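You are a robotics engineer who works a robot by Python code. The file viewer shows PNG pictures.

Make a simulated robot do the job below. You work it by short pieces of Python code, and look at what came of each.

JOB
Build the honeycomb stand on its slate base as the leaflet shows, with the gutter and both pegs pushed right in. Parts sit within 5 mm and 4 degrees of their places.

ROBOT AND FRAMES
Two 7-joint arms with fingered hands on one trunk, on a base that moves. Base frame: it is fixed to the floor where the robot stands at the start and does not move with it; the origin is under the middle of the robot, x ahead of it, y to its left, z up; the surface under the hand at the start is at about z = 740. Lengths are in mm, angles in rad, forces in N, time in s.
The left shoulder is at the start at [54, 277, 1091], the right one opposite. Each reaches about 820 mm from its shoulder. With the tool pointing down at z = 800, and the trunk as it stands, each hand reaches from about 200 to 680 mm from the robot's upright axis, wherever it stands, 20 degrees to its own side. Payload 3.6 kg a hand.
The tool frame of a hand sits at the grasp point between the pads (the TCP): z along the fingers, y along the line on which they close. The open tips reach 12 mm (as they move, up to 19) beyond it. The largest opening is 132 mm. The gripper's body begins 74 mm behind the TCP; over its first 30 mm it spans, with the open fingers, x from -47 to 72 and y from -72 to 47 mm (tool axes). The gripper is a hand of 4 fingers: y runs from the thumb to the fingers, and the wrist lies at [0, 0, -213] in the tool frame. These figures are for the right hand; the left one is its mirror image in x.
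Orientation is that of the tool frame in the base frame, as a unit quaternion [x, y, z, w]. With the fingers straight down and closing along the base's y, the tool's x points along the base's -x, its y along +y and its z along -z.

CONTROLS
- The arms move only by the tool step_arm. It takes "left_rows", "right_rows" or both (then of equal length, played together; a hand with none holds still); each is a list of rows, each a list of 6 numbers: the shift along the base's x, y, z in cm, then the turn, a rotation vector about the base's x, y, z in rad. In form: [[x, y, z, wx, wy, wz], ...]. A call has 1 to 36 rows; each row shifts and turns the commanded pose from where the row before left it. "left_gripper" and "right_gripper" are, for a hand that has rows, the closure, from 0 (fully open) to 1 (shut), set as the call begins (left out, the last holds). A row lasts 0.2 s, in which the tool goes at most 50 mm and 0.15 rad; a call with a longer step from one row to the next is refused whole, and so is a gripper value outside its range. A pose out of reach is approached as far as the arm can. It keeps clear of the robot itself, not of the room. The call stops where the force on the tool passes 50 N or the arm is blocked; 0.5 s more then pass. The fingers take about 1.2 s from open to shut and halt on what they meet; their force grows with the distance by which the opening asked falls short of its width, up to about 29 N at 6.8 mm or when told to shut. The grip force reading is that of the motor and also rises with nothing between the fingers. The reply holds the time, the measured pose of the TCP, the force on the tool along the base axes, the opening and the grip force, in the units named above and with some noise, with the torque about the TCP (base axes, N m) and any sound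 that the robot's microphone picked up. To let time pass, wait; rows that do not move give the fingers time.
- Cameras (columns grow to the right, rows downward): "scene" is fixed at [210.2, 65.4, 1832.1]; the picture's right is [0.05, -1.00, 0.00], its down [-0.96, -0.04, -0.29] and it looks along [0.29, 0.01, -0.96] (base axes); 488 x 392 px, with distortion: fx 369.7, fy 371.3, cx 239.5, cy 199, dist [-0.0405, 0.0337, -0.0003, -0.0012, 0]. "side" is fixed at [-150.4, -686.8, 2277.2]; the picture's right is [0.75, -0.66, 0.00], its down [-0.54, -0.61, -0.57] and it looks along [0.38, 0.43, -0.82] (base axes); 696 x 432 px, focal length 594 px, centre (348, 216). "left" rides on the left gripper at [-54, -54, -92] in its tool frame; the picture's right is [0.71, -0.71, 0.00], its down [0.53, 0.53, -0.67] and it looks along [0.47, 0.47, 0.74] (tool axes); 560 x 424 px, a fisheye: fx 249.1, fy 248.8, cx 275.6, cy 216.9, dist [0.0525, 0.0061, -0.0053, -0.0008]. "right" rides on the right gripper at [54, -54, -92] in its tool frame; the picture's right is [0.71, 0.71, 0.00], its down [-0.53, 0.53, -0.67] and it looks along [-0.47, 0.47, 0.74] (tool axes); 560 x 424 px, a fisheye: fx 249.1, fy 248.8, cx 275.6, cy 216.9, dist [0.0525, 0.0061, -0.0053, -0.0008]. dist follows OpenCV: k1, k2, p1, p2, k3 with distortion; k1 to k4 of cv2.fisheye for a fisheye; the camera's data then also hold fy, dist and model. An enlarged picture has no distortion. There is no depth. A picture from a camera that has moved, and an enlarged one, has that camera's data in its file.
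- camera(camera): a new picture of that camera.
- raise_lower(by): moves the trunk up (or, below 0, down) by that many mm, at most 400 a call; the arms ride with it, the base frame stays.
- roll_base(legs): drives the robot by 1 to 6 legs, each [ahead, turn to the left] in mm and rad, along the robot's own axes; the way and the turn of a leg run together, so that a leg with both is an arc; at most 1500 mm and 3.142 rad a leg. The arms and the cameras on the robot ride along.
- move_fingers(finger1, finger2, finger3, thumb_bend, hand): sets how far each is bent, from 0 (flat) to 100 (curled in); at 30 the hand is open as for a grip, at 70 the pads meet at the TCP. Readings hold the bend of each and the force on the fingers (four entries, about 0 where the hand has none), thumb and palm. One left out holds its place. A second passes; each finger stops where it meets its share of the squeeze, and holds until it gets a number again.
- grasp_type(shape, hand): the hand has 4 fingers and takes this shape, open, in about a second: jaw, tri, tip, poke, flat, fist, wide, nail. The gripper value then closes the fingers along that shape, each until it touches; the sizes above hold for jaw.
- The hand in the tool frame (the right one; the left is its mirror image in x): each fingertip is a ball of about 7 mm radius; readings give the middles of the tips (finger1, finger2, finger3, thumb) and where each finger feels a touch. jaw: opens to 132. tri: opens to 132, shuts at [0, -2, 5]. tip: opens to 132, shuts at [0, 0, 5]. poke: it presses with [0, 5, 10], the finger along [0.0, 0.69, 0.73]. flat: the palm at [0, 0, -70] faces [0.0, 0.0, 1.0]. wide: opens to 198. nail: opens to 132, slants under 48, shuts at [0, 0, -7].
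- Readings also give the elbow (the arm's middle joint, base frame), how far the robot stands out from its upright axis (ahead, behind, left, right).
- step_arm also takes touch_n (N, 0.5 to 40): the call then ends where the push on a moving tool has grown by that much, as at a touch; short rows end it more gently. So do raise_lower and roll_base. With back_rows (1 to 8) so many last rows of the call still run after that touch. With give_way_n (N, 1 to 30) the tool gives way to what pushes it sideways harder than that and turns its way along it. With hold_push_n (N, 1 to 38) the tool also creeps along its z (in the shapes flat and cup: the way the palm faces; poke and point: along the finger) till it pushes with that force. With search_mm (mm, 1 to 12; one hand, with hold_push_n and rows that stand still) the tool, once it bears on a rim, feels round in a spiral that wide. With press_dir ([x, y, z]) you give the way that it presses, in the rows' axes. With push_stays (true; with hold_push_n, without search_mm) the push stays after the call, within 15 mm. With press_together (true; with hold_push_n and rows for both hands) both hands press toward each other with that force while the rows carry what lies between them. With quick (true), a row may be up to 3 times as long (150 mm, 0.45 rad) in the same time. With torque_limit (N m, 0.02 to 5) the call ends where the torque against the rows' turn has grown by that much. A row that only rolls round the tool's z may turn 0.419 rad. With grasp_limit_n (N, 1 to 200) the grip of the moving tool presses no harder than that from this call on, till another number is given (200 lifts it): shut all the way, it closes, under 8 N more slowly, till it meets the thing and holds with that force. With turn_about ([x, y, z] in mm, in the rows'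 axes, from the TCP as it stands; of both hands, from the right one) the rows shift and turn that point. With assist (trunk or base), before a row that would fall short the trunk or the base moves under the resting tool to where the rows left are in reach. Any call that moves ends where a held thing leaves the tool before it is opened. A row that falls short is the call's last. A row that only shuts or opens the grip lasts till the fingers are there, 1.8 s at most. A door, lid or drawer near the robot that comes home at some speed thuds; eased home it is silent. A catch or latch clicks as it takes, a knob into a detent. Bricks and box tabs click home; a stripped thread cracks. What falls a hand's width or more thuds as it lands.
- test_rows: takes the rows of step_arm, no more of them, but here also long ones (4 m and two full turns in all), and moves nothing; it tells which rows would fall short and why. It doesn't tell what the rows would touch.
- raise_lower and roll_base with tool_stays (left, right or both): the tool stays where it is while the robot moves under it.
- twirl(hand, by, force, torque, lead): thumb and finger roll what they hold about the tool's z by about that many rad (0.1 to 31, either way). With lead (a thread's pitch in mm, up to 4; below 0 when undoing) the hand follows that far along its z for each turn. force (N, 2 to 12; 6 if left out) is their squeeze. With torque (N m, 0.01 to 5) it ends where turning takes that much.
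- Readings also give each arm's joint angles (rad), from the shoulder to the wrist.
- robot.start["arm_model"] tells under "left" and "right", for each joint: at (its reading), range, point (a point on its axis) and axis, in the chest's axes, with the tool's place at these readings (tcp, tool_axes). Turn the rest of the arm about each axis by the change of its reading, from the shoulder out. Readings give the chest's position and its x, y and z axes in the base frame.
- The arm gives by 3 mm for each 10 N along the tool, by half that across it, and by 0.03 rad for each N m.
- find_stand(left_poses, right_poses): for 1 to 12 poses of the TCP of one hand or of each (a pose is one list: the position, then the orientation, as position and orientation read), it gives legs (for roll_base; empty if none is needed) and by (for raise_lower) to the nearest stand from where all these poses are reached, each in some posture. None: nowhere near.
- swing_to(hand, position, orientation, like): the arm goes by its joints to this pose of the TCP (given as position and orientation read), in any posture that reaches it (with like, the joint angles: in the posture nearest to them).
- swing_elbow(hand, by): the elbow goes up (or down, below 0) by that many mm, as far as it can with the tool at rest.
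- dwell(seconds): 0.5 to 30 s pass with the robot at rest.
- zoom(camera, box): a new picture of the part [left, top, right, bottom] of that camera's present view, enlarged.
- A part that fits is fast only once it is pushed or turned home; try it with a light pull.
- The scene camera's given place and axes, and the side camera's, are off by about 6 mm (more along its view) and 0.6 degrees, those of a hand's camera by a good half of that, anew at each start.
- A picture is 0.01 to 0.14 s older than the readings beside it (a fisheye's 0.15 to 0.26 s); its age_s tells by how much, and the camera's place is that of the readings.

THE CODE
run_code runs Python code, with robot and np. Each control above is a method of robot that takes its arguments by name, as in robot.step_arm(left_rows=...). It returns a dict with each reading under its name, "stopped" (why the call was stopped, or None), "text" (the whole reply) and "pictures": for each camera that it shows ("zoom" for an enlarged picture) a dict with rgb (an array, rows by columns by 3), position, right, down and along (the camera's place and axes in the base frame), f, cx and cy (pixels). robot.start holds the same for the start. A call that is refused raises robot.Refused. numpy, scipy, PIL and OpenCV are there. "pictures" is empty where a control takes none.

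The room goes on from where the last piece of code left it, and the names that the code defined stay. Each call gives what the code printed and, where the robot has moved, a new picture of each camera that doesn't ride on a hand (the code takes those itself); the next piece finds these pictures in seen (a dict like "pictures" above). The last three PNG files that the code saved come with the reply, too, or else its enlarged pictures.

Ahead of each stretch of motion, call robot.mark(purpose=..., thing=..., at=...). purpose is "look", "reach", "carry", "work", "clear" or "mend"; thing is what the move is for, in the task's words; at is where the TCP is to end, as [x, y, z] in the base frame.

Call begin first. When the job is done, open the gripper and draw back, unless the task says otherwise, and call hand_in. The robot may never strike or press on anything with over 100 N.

Request:
begin()

```text
The code runs in /workdir/runs/start0.
time: 0.0
left_position: [414.4, 207.8, 1059.8]
left_orientation: [0.0, 1.0, 0.0, -0.001]
left_wrist_force: [0.1, 0.1, -0.2]
left_wrist_torque: [0.0, -0.01, 0.02]
left_gripper_width: 132.1
left_finger_force: 0.1
left_shape: jaw
left_bend: [30.0, 30.0, 30.0, 30.0]
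left_finger forces: [0.0, 0.0, 0.0, 0.0, 0.0, 0.0]
left_fingertips: [[-73.4, -0.6, 5.4], [-0.5, 73.1, 4.7], [72.2, -0.2, 4.7], [0.2, -73.1, 5.3]]
left_joint angles: [1.583, 1.011, -0.831, 1.843, -1.272, 1.977, -0.305]
left_elbow: [308.3, 448.1, 1151.4]
right_position: [419.9, -239.3, 1084.6]
right_orientation: [0.0, 1.0, 0.0, 0.0]
right_wrist_force: [-0.5, 0.2, -0.1]
right_wrist_torque: [-0.01, -0.01, 0.0]
right_gripper_width: 131.9
right_finger_force: 0.1
right_shape: jaw
right_bend: [30.0, 30.0, 30.0, 30.0]
right_finger forces: [0.0, 0.0, 0.0, 0.0, 0.0, 0.0]
right_fingertips: [[71.9, -0.1, 4.9], [0.0, 71.9, 4.9], [-72.8, 0.3, 4.3], [-0.7, -73.3, 4.6]]
right_joint angles: [1.62, 1.093, -0.833, 1.794, 1.909, -2.011, -0.401]
right_elbow: [294.8, -464.9, 1166.6]
trunk travel left (down, up): [-350.0, 326.0]
robot x, y, heading: [5.5, 0.6, 0.002]
stands out: [500.0, 250.0, 520.0, 538.0]
chest position: [14.8, -0.2, 1073.7]
chest axes: [[0.998, 0.0, -0.0635], [0.0, 1.0, 0.0], [0.0635, 0.0, 0.998]]
at 0 s; pictures: scene, side
```

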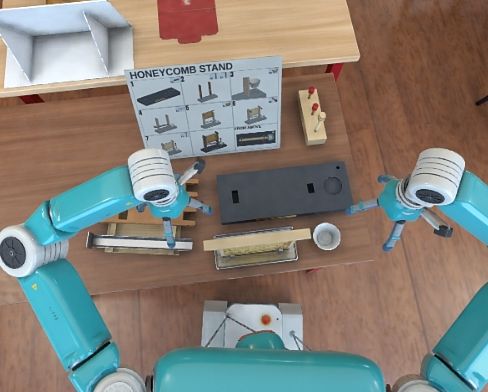

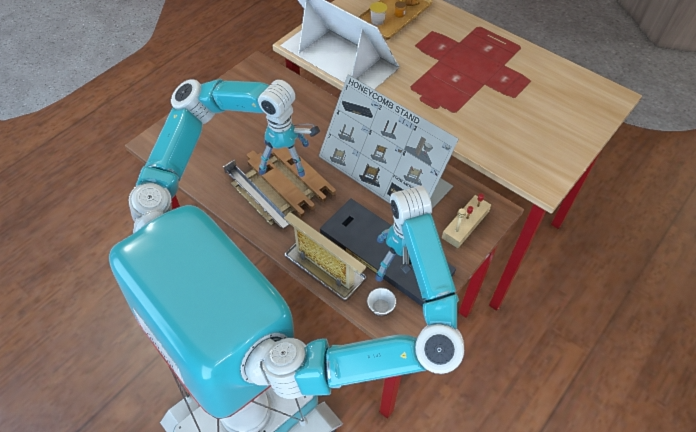

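```python
from PIL import Image
def sv(p,name,scale=1):
    im=Image.fromarray(p['rgb'])
    if scale!=1: im=im.resize((int(im.width*scale),int(im.height*scale)),Image.LANCZOS)
    im.save(name)
r=robot.zoom(camera='scene',box=[120,50,290,170]); p=r['pictures']['zoom']; print(p['rgb'].shape,{k:v for k,v in p.items() if k!='rgb'})
sv(p,'a.png')
r=robot.zoom(camera='side',box=[310,70,470,210]); sv(r['pictures']['zoom'],'b.png')
print(robot.start.keys())
```

```text
(392, 488, 3) {'position': array([ 210.2,   65.4, 1832.1]), 'right': array([ 0.0454, -0.999 ,  0.    ]), 'down': array([-0.9567, -0.0435, -0.2878]), 'along': array([ 0.2875,  0.0131, -0.9577]), 'f': 1054.0, 'cx': 342.9, 'cy': 449.9, 'age_s': 0.063}
dict_keys(['stopped', 'text', 'time', 'left_position', 'left_orientation', 'left_wrist_force', 'left_wrist_torque', 'left_gripper_width', 'left_finger_force', 'left_shape', 'left_bend', 'left_finger forces', 'left_fingertips', 'left_joint angles', 'left_elbow', 'right_position', 'right_orientation', 'right_wrist_force', 'right_wrist_torque', 'right_gripper_width', 'right_finger_force', 'right_shape', 'right_bend', 'right_finger forces', 'right_fingertips', 'right_joint angles', 'right_elbow', 'trunk travel left (down, up)', 'robot x, y, heading', 'stands out', 'chest position', 'chest axes', 'pictures', 'arm_model'])
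at 0 s; pictures: a.png, b.png
```

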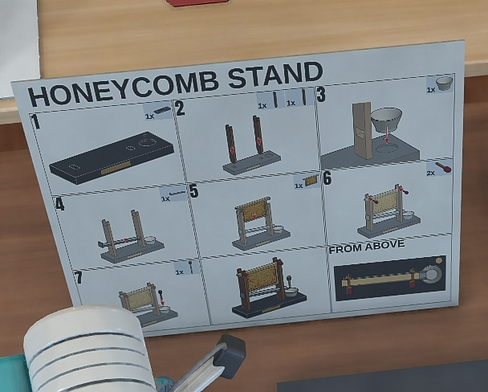

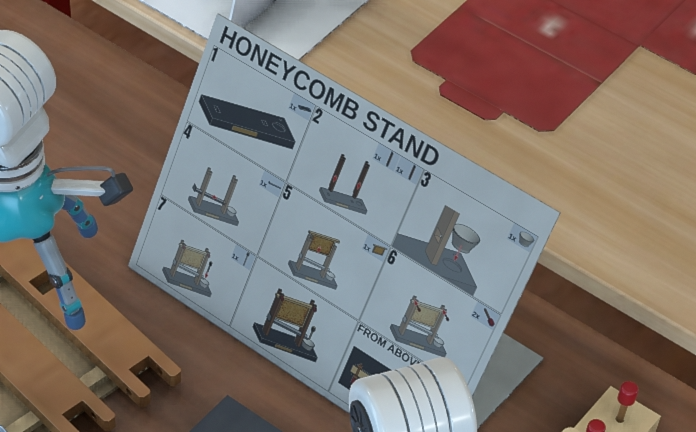

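```python
def zm(cam,box):
    return robot.zoom(camera=cam,box=list(box))['pictures']['zoom']
def mosaic(ps,name,cols=2,scale=1.5):
    ims=[Image.fromarray(p['rgb'] if isinstance(p,dict) else p) for p in ps]
    ims=[i.resize((int(i.width*scale),int(i.height*scale)),Image.LANCZOS) for i in ims]
    w=max(i.width for i in ims);h=max(i.height for i in ims)
    rows=(len(ims)+cols-1)//cols
    M=Image.new('RGB',(w*cols,h*rows))
    for k,i in enumerate(ims): M.paste(i,((k%cols)*w,(k//cols)*h))
    M.save(name)
P=[zm('scene',b) for b in [[126,74,186,120],[176,70,236,116],[226,66,286,112],[132,104,192,150]]]
mosaic(P,'a.png')
P=[zm('scene',b) for b in [[180,98,240,144],[226,92,286,138],[180,122,240,168],[226,116,286,162]]]
mosaic(P,'b.png')
```

```text
at 0 s; pictures: a.png, b.png
```

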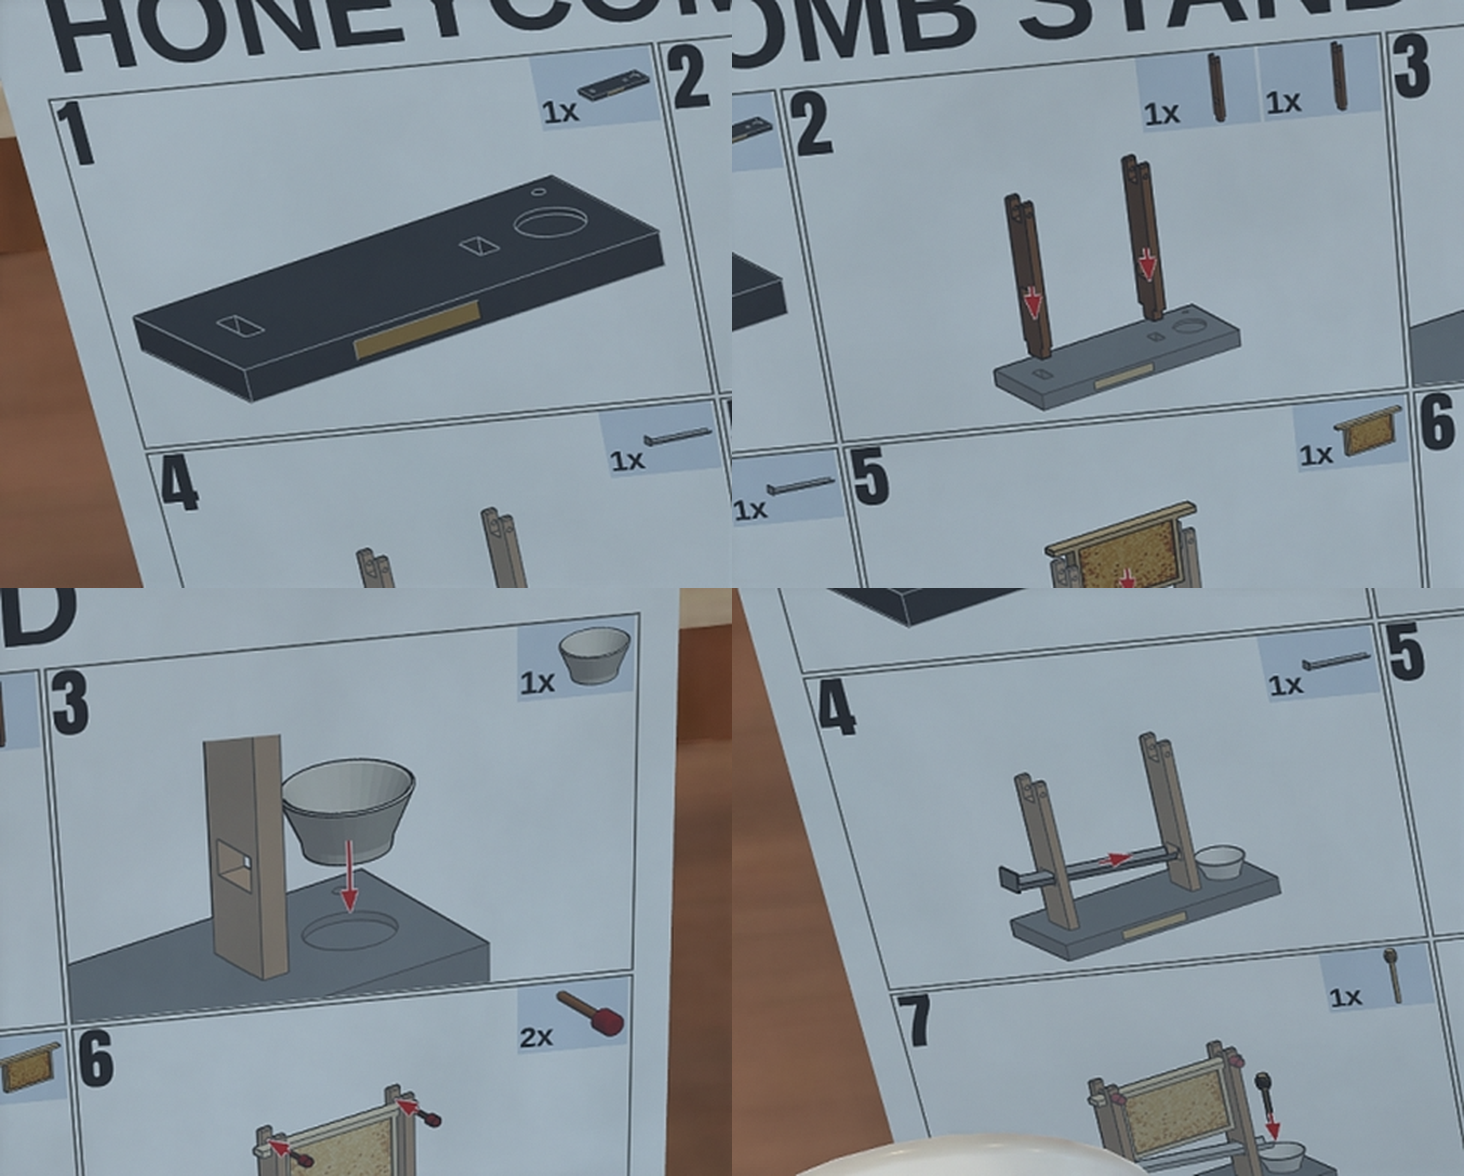

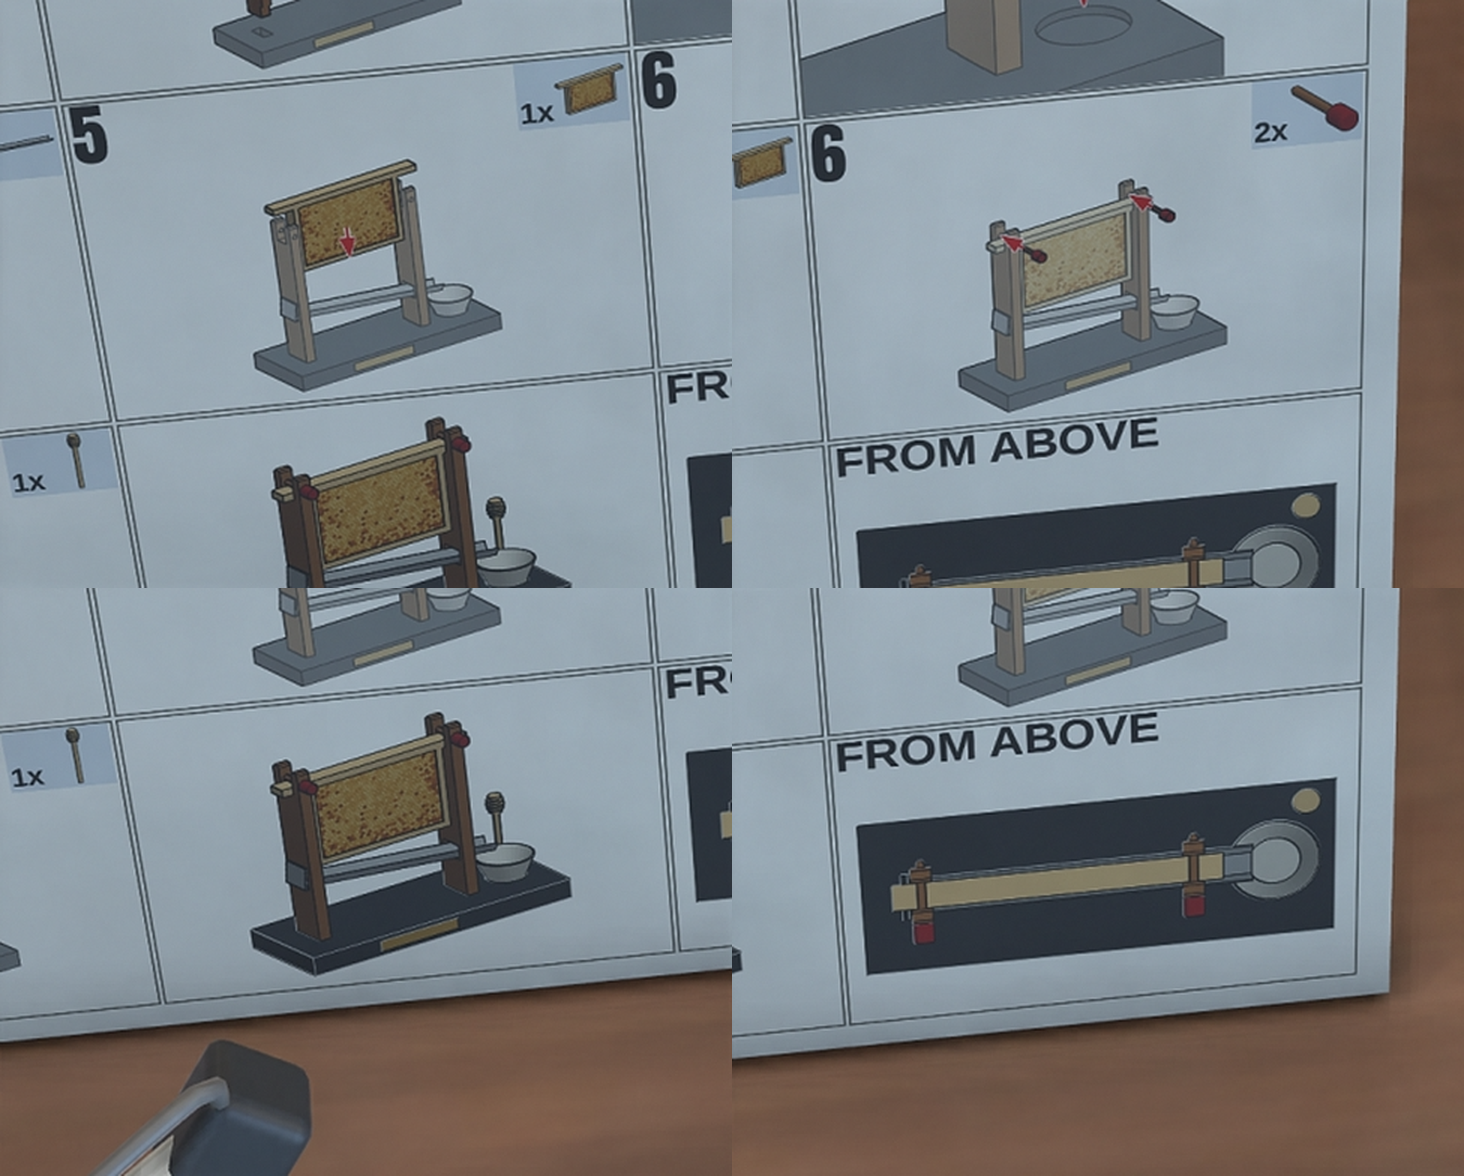

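```python
P=[zm('scene',b) for b in [[80,160,220,272],[200,150,360,278],[280,80,345,150],[195,205,345,278]]]
mosaic(P,'a.png')
P=[zm('side',b) for b in [[215,140,345,240],[275,200,405,310],[425,185,505,255],[310,190,470,320]]]
mosaic(P,'b.png',scale=1.2)
L=robot.camera(camera='left')['pictures']['left'];R=robot.camera(camera='right')['pictures']['right']
mosaic([L,R],'c.png')
print({k:v for k,v in L.items() if k!='rgb'})
```

```text
{'position': array([ 469.3,  154.1, 1151.3]), 'right': array([-7.064e-01, -7.078e-01,  1.000e-04]), 'down': array([-0.527 ,  0.5258,  0.6677]), 'along': array([-0.4726,  0.4716, -0.7445]), 'f': 249.1, 'cx': 275.6, 'cy': 216.9, 'fy': 248.8, 'dist': array([ 0.0525,  0.0061, -0.0053, -0.0008]), 'model': 'fisheye', 'age_s': 0.226}
at 0 s; pictures: a.png, b.png, c.png
```

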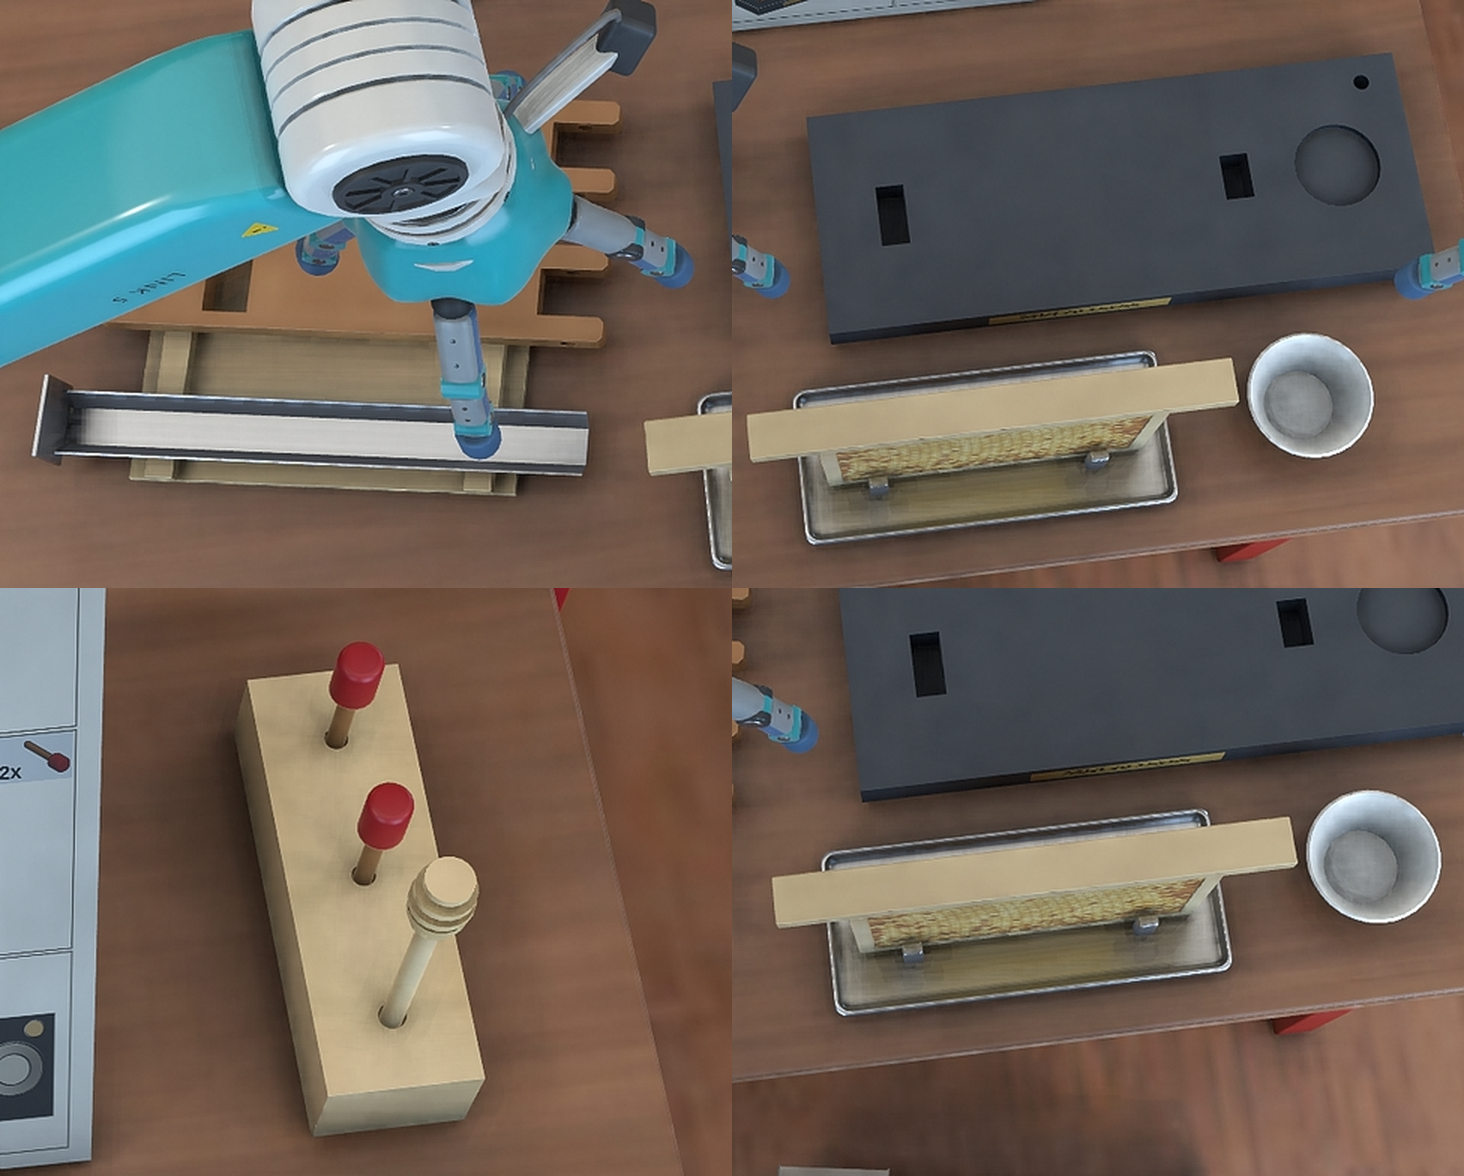

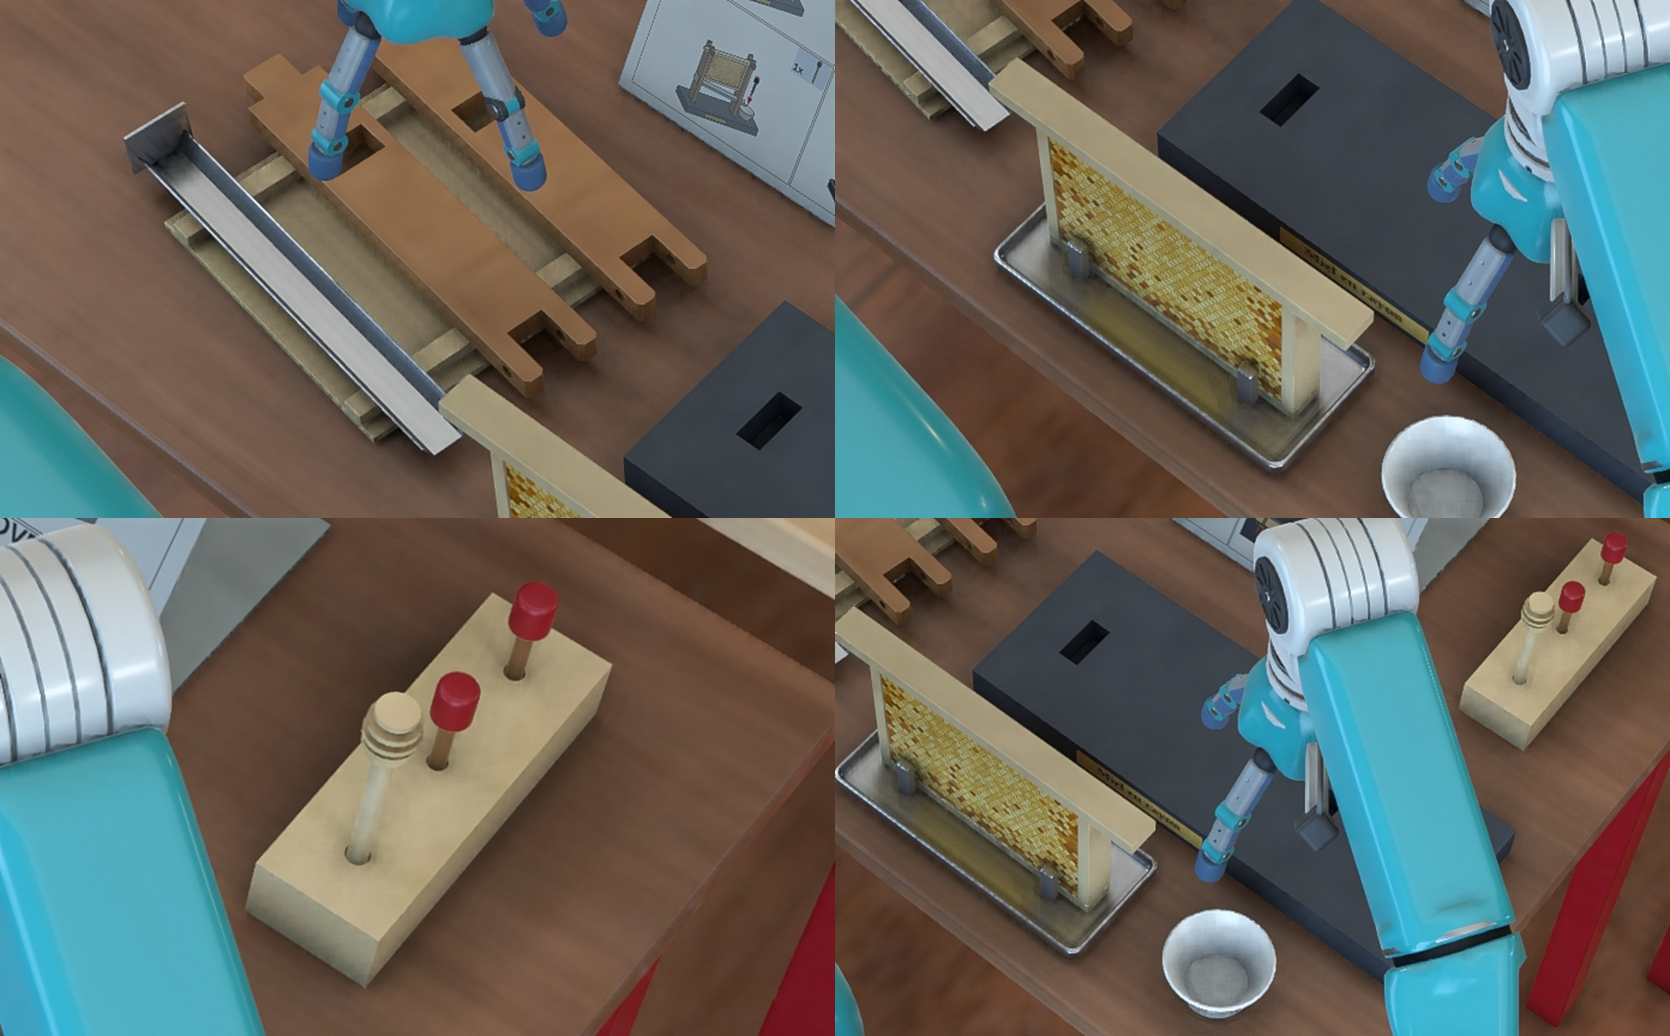

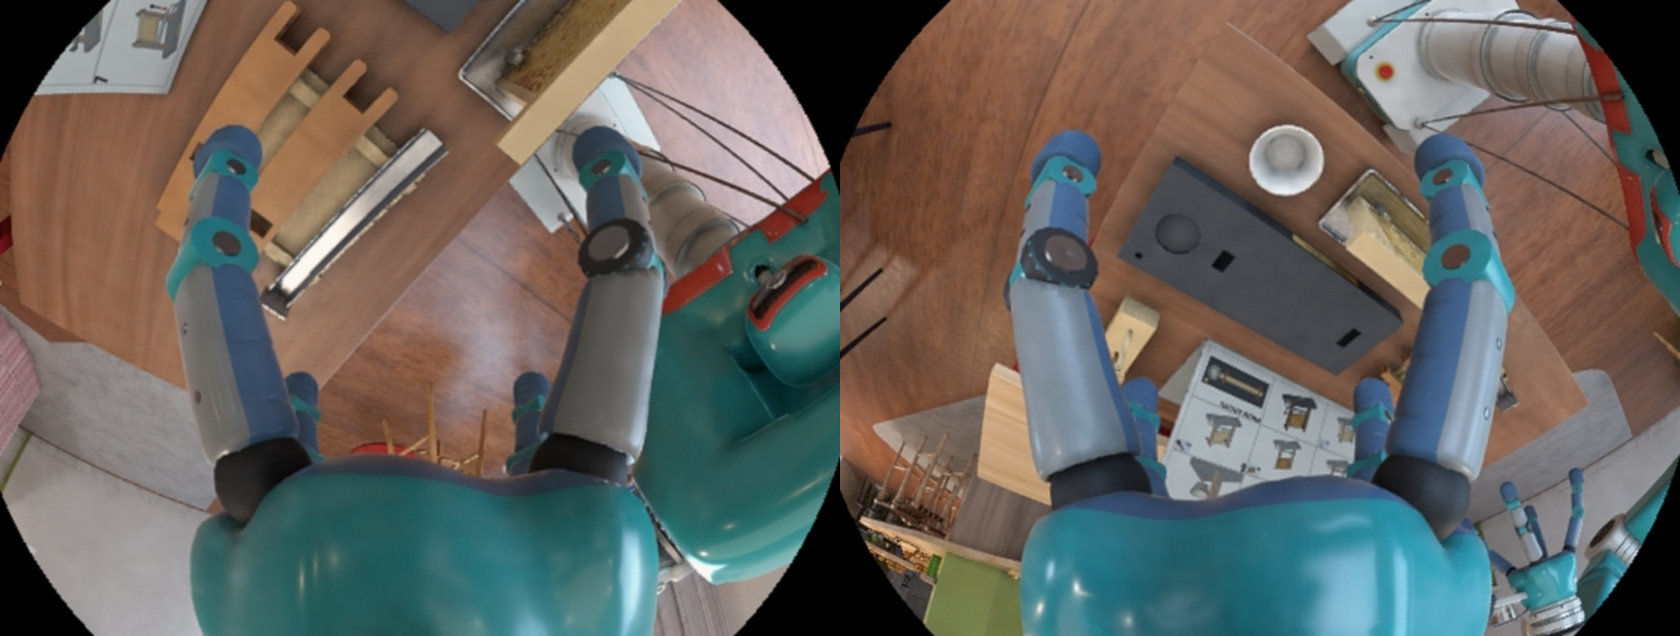

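```python
import cv2, json
from PIL import ImageDraw
from scipy.spatial.transform import Rotation as Rot
from scipy.optimize import least_squares
np.set_printoptions(precision=3,suppress=True,linewidth=160)
print(robot.start['arm_model'])
last=robot.start
PIC={}
def shot(name,cam,box=None):
    r=robot.zoom(camera=cam,box=[float(b) for b in box]) if box is not None else robot.camera(camera=cam)
    p=dict(r['pictures']['zoom' if box is not None else cam]); p['cam']=cam
    src=r if (cam+'_position') in r else last
    if cam in('left','right'):
        p['tp']=np.array(src[cam+'_position'],float); p['tq']=np.array(src[cam+'_orientation'],float)
    PIC[name]=p
    return p
r=robot.zoom(camera='right',box=[170,90,400,260]); print(r.keys()); print({k:v for k,v in r['pictures']['zoom'].items() if k!='rgb'}, r['pictures']['zoom']['rgb'].shape)
print(r['text'])
sv(r['pictures']['zoom'],'a.png',2)
r=robot.zoom(camera='left',box=[90,0,330,220]); sv(r['pictures']['zoom'],'b.png',2)
```

```text
{'left': {'at': [1.58354, 1.01037, -0.83095, 1.84342, -1.27165, 1.97746, -0.30596], 'range': [[-1.15192, 2.96706], [-0.40143, 2.56563], [-2.56563, 2.56563], [0.03491, 2.51327], [-2.86234, 2.86234], [-2.00713, 2.00713], [-3.00197, 3.00197]], 'point': [[18.9, 214.6, 1.5], [39.0, 276.6, 20.9], [109.9, 334.6, 39.9], [289.2, 448.6, 98.3], [337.3, 379.6, 145.8], [386.5, 208.1, 226.6], [390.0, 208.0, 171.7]], 'axis': [[0.0003, -0.9553, -0.2955], [-0.0136, -0.2955, 0.9552], [-0.7579, -0.6202, -0.2027], [0.4498, -0.2717, -0.8508], [-0.2511, 0.8757, -0.4124], [0.9516, 0.3013, 0.0605], [-0.0634, 0.0001, 0.998]], 'slides': [False, False, False, False, False, False, False], 'tcp': [400.0, 208.0, 14.1], 'tool_axes': [[-0.998, -0.0001, -0.0634], [-0.0001, 1.0, -0.0001], [0.0634, -0.0001, -0.998]]}, 'right':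 {'at': [1.61932, 1.0924, -0.832, 1.79367, 1.90869, -2.01097, -0.40195], 'range': [[-1.15192, 2.96706], [-0.40143, 2.56563], [-2.56563, 2.56563], [0.03491, 2.51327], [-2.86234, 2.86234], [-2.00713, 2.00713], [-3.00197, 3.00197]], 'point': [[18.9, -214.6, 1.5], [38.9, -276.4, 21.6], [104.6, -339.1, 44.4], [272.0, -465.0, 112.6], [325.2, -402.8, 164.1], [388.9, -239.6, 251.7], [392.4, -239.7, 196.8]], 'axis': [[-0.0003, -0.9553, 0.2955], [0.0493, -0.2952, -0.9542], [0.7011, -0.6702, 0.2436], [-0.5155, -0.2404, 0.8225], [0.3256, 0.8329, 0.4475], [0.9187, -0.3906, 0.0587], [0.0636, -0.0002, -0.998]], 'slides': [False, False, False, False, False, False, False], 'tcp': [402.5, -239.7, 39.2], 'tool_axes': [[-0.998, -0.0007, -0.0636], [-0.0007, 1.0, -0.0003], [0.0636, -0.0002, -0.998]]}}
dict_keys(['stopped', 'text', '2.10 times; it has an f, cx and cy of its own', 'pictures'])
{'position': array([ 365.9, -293.4, 1176.5]), 'right': array([-0.707,  0.707, -0.   ]), 'down': array([0.526, 0.526, 0.668]), 'along': array([ 0.473,  0.473, -0.744]), 'f': 524.2, 'cx': 253.8, 'cy': 386.9, 'age_s': 0.21} (560, 560, 3)
2.10 times; it has an f, cx and cy of its own
at 0 s; pictures: a.png, b.png
```

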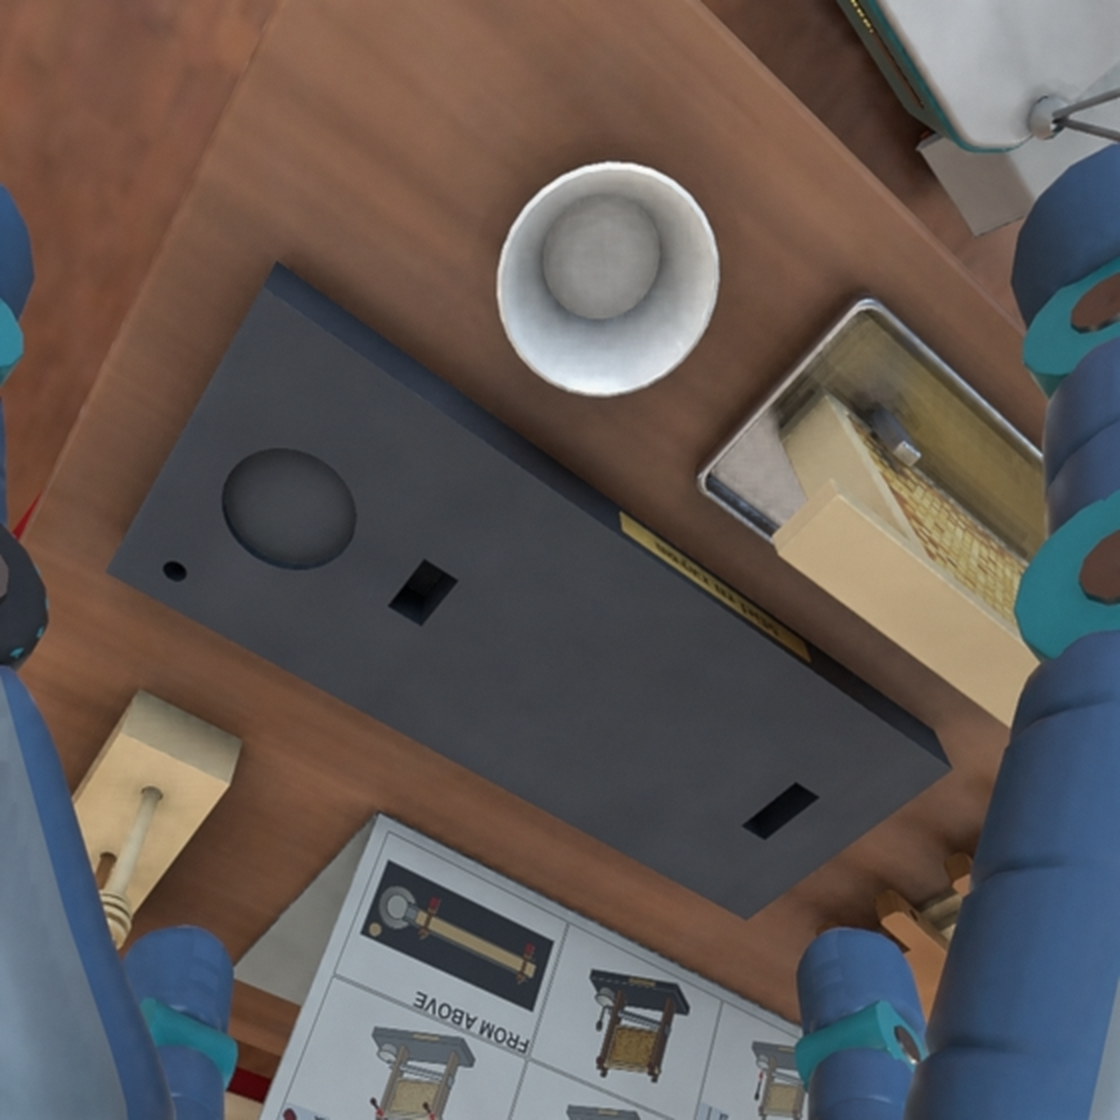

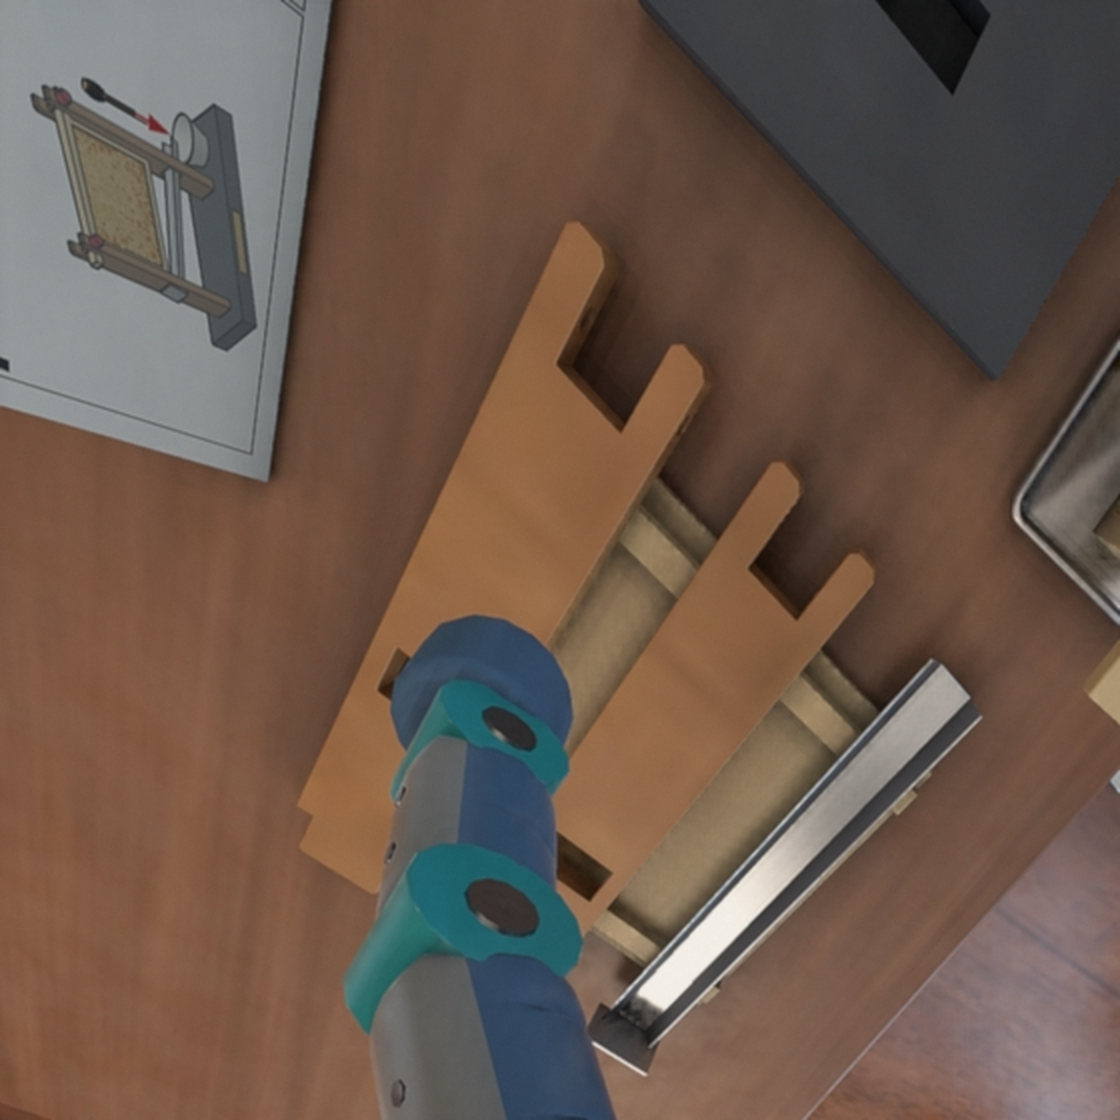

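```python
CAL={c:np.zeros(6) for c in ('scene','side','left','right')}
def pose(p,cal=None):
    d=(cal or CAL)[p['cam']]
    R0=np.array([p['right'],p['down'],p['along']],float).T
    u,s,vt=np.linalg.svd(R0);R0=u@vt
    return R0@Rot.from_rotvec(d[:3]).as_matrix(), np.array(p['position'],float)+R0@d[3:]
def proj(p,X,cal=None):
    R,t=pose(p,cal); X=np.atleast_2d(np.asarray(X,float)); c=(X-t)@R
    x=c[:,0]/c[:,2];y=c[:,1]/c[:,2]
    if p.get('model')=='fisheye':
        rr=np.hypot(c[:,0],c[:,1]);th=np.arctan2(rr,c[:,2]);k=p['dist']
        td=th*(1+k[0]*th**2+k[1]*th**4+k[2]*th**6+k[3]*th**8)
        x=c[:,0]/rr*td;y=c[:,1]/rr*td
    elif 'dist' in p:
        k=p['dist'];r2=x*x+y*y;f=1+k[0]*r2+k[1]*r2*r2+k[4]*r2**3
        x,y=x*f+2*k[2]*x*y+k[3]*(r2+2*x*x), y*f+k[2]*(r2+2*y*y)+2*k[3]*x*y
    return np.c_[p['f']*x+p['cx'],p.get('fy',p['f'])*y+p['cy']]
def ray(p,uv,cal=None):
    R,t=pose(p,cal)
    assert 'dist' not in p
    d=R@np.array([(uv[0]-p['cx'])/p['f'],(uv[1]-p['cy'])/p['f'],1]);return t,d/np.linalg.norm(d)
def onz(p,uv,z):
    t,d=ray(p,uv);return t+d*(z-t[2])/d[2]
def tri(obs):
    A=np.zeros((3,3));b=np.zeros(3)
    rs=[ray(PIC[n],uv) for n,uv in obs]
    for t,d in rs:
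        M=np.eye(3)-np.outer(d,d);A+=M;b+=M@t
    X=np.linalg.solve(A,b)
    return X,[round(float(np.linalg.norm(np.cross(X-t,d))),1) for t,d in rs]
def show(name,fn,scale=2,segs=None,pts=None,gamma=1.0):
    p=PIC[name];a=p['rgb']
    if gamma!=1: a=(255*(a/255.)**gamma).astype(np.uint8)
    im=Image.fromarray(a).resize((int(a.shape[1]*scale),int(a.shape[0]*scale)),Image.BICUBIC)
    d=ImageDraw.Draw(im)
    for s in (segs or []):
        s=np.asarray(s,float)
        S=np.vstack([np.linspace(s[i],s[i+1],6) for i in range(len(s)-1)])
        uv=(proj(p,S)+.5)*scale-.5
        d.line([tuple(x) for x in uv],fill=(0,255,0),width=1)
    if pts is not None:
        for u,v in (proj(p,pts)+.5)*scale-.5: d.line([(u-5,v),(u+5,v)],fill=(255,0,255));d.line([(u,v-5),(u,v+5)],fill=(255,0,255))
    if fn: im.save(fn)
    return np.array(im)
def U(u,v,s=2): return ((u+.5)/s-.5,(v+.5)/s-.5)
shot('sc_sl','scene',[205,140,355,240]);shot('sd_sl','side',[310,190,470,300]);shot('r_sl','right',[170,90,400,260])
shot('l_rk','left',[90,0,330,220]);shot('sd_rk','side',[215,140,345,240]);shot('sc_rk','scene',[80,160,220,272])
show('sc_sl','a.png',3,gamma=.7);show('sd_sl','b.png',2,gamma=.7);show('sd_rk','c.png',2)
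```

```text
at 0 s; pictures: a.png, b.png, c.png
```

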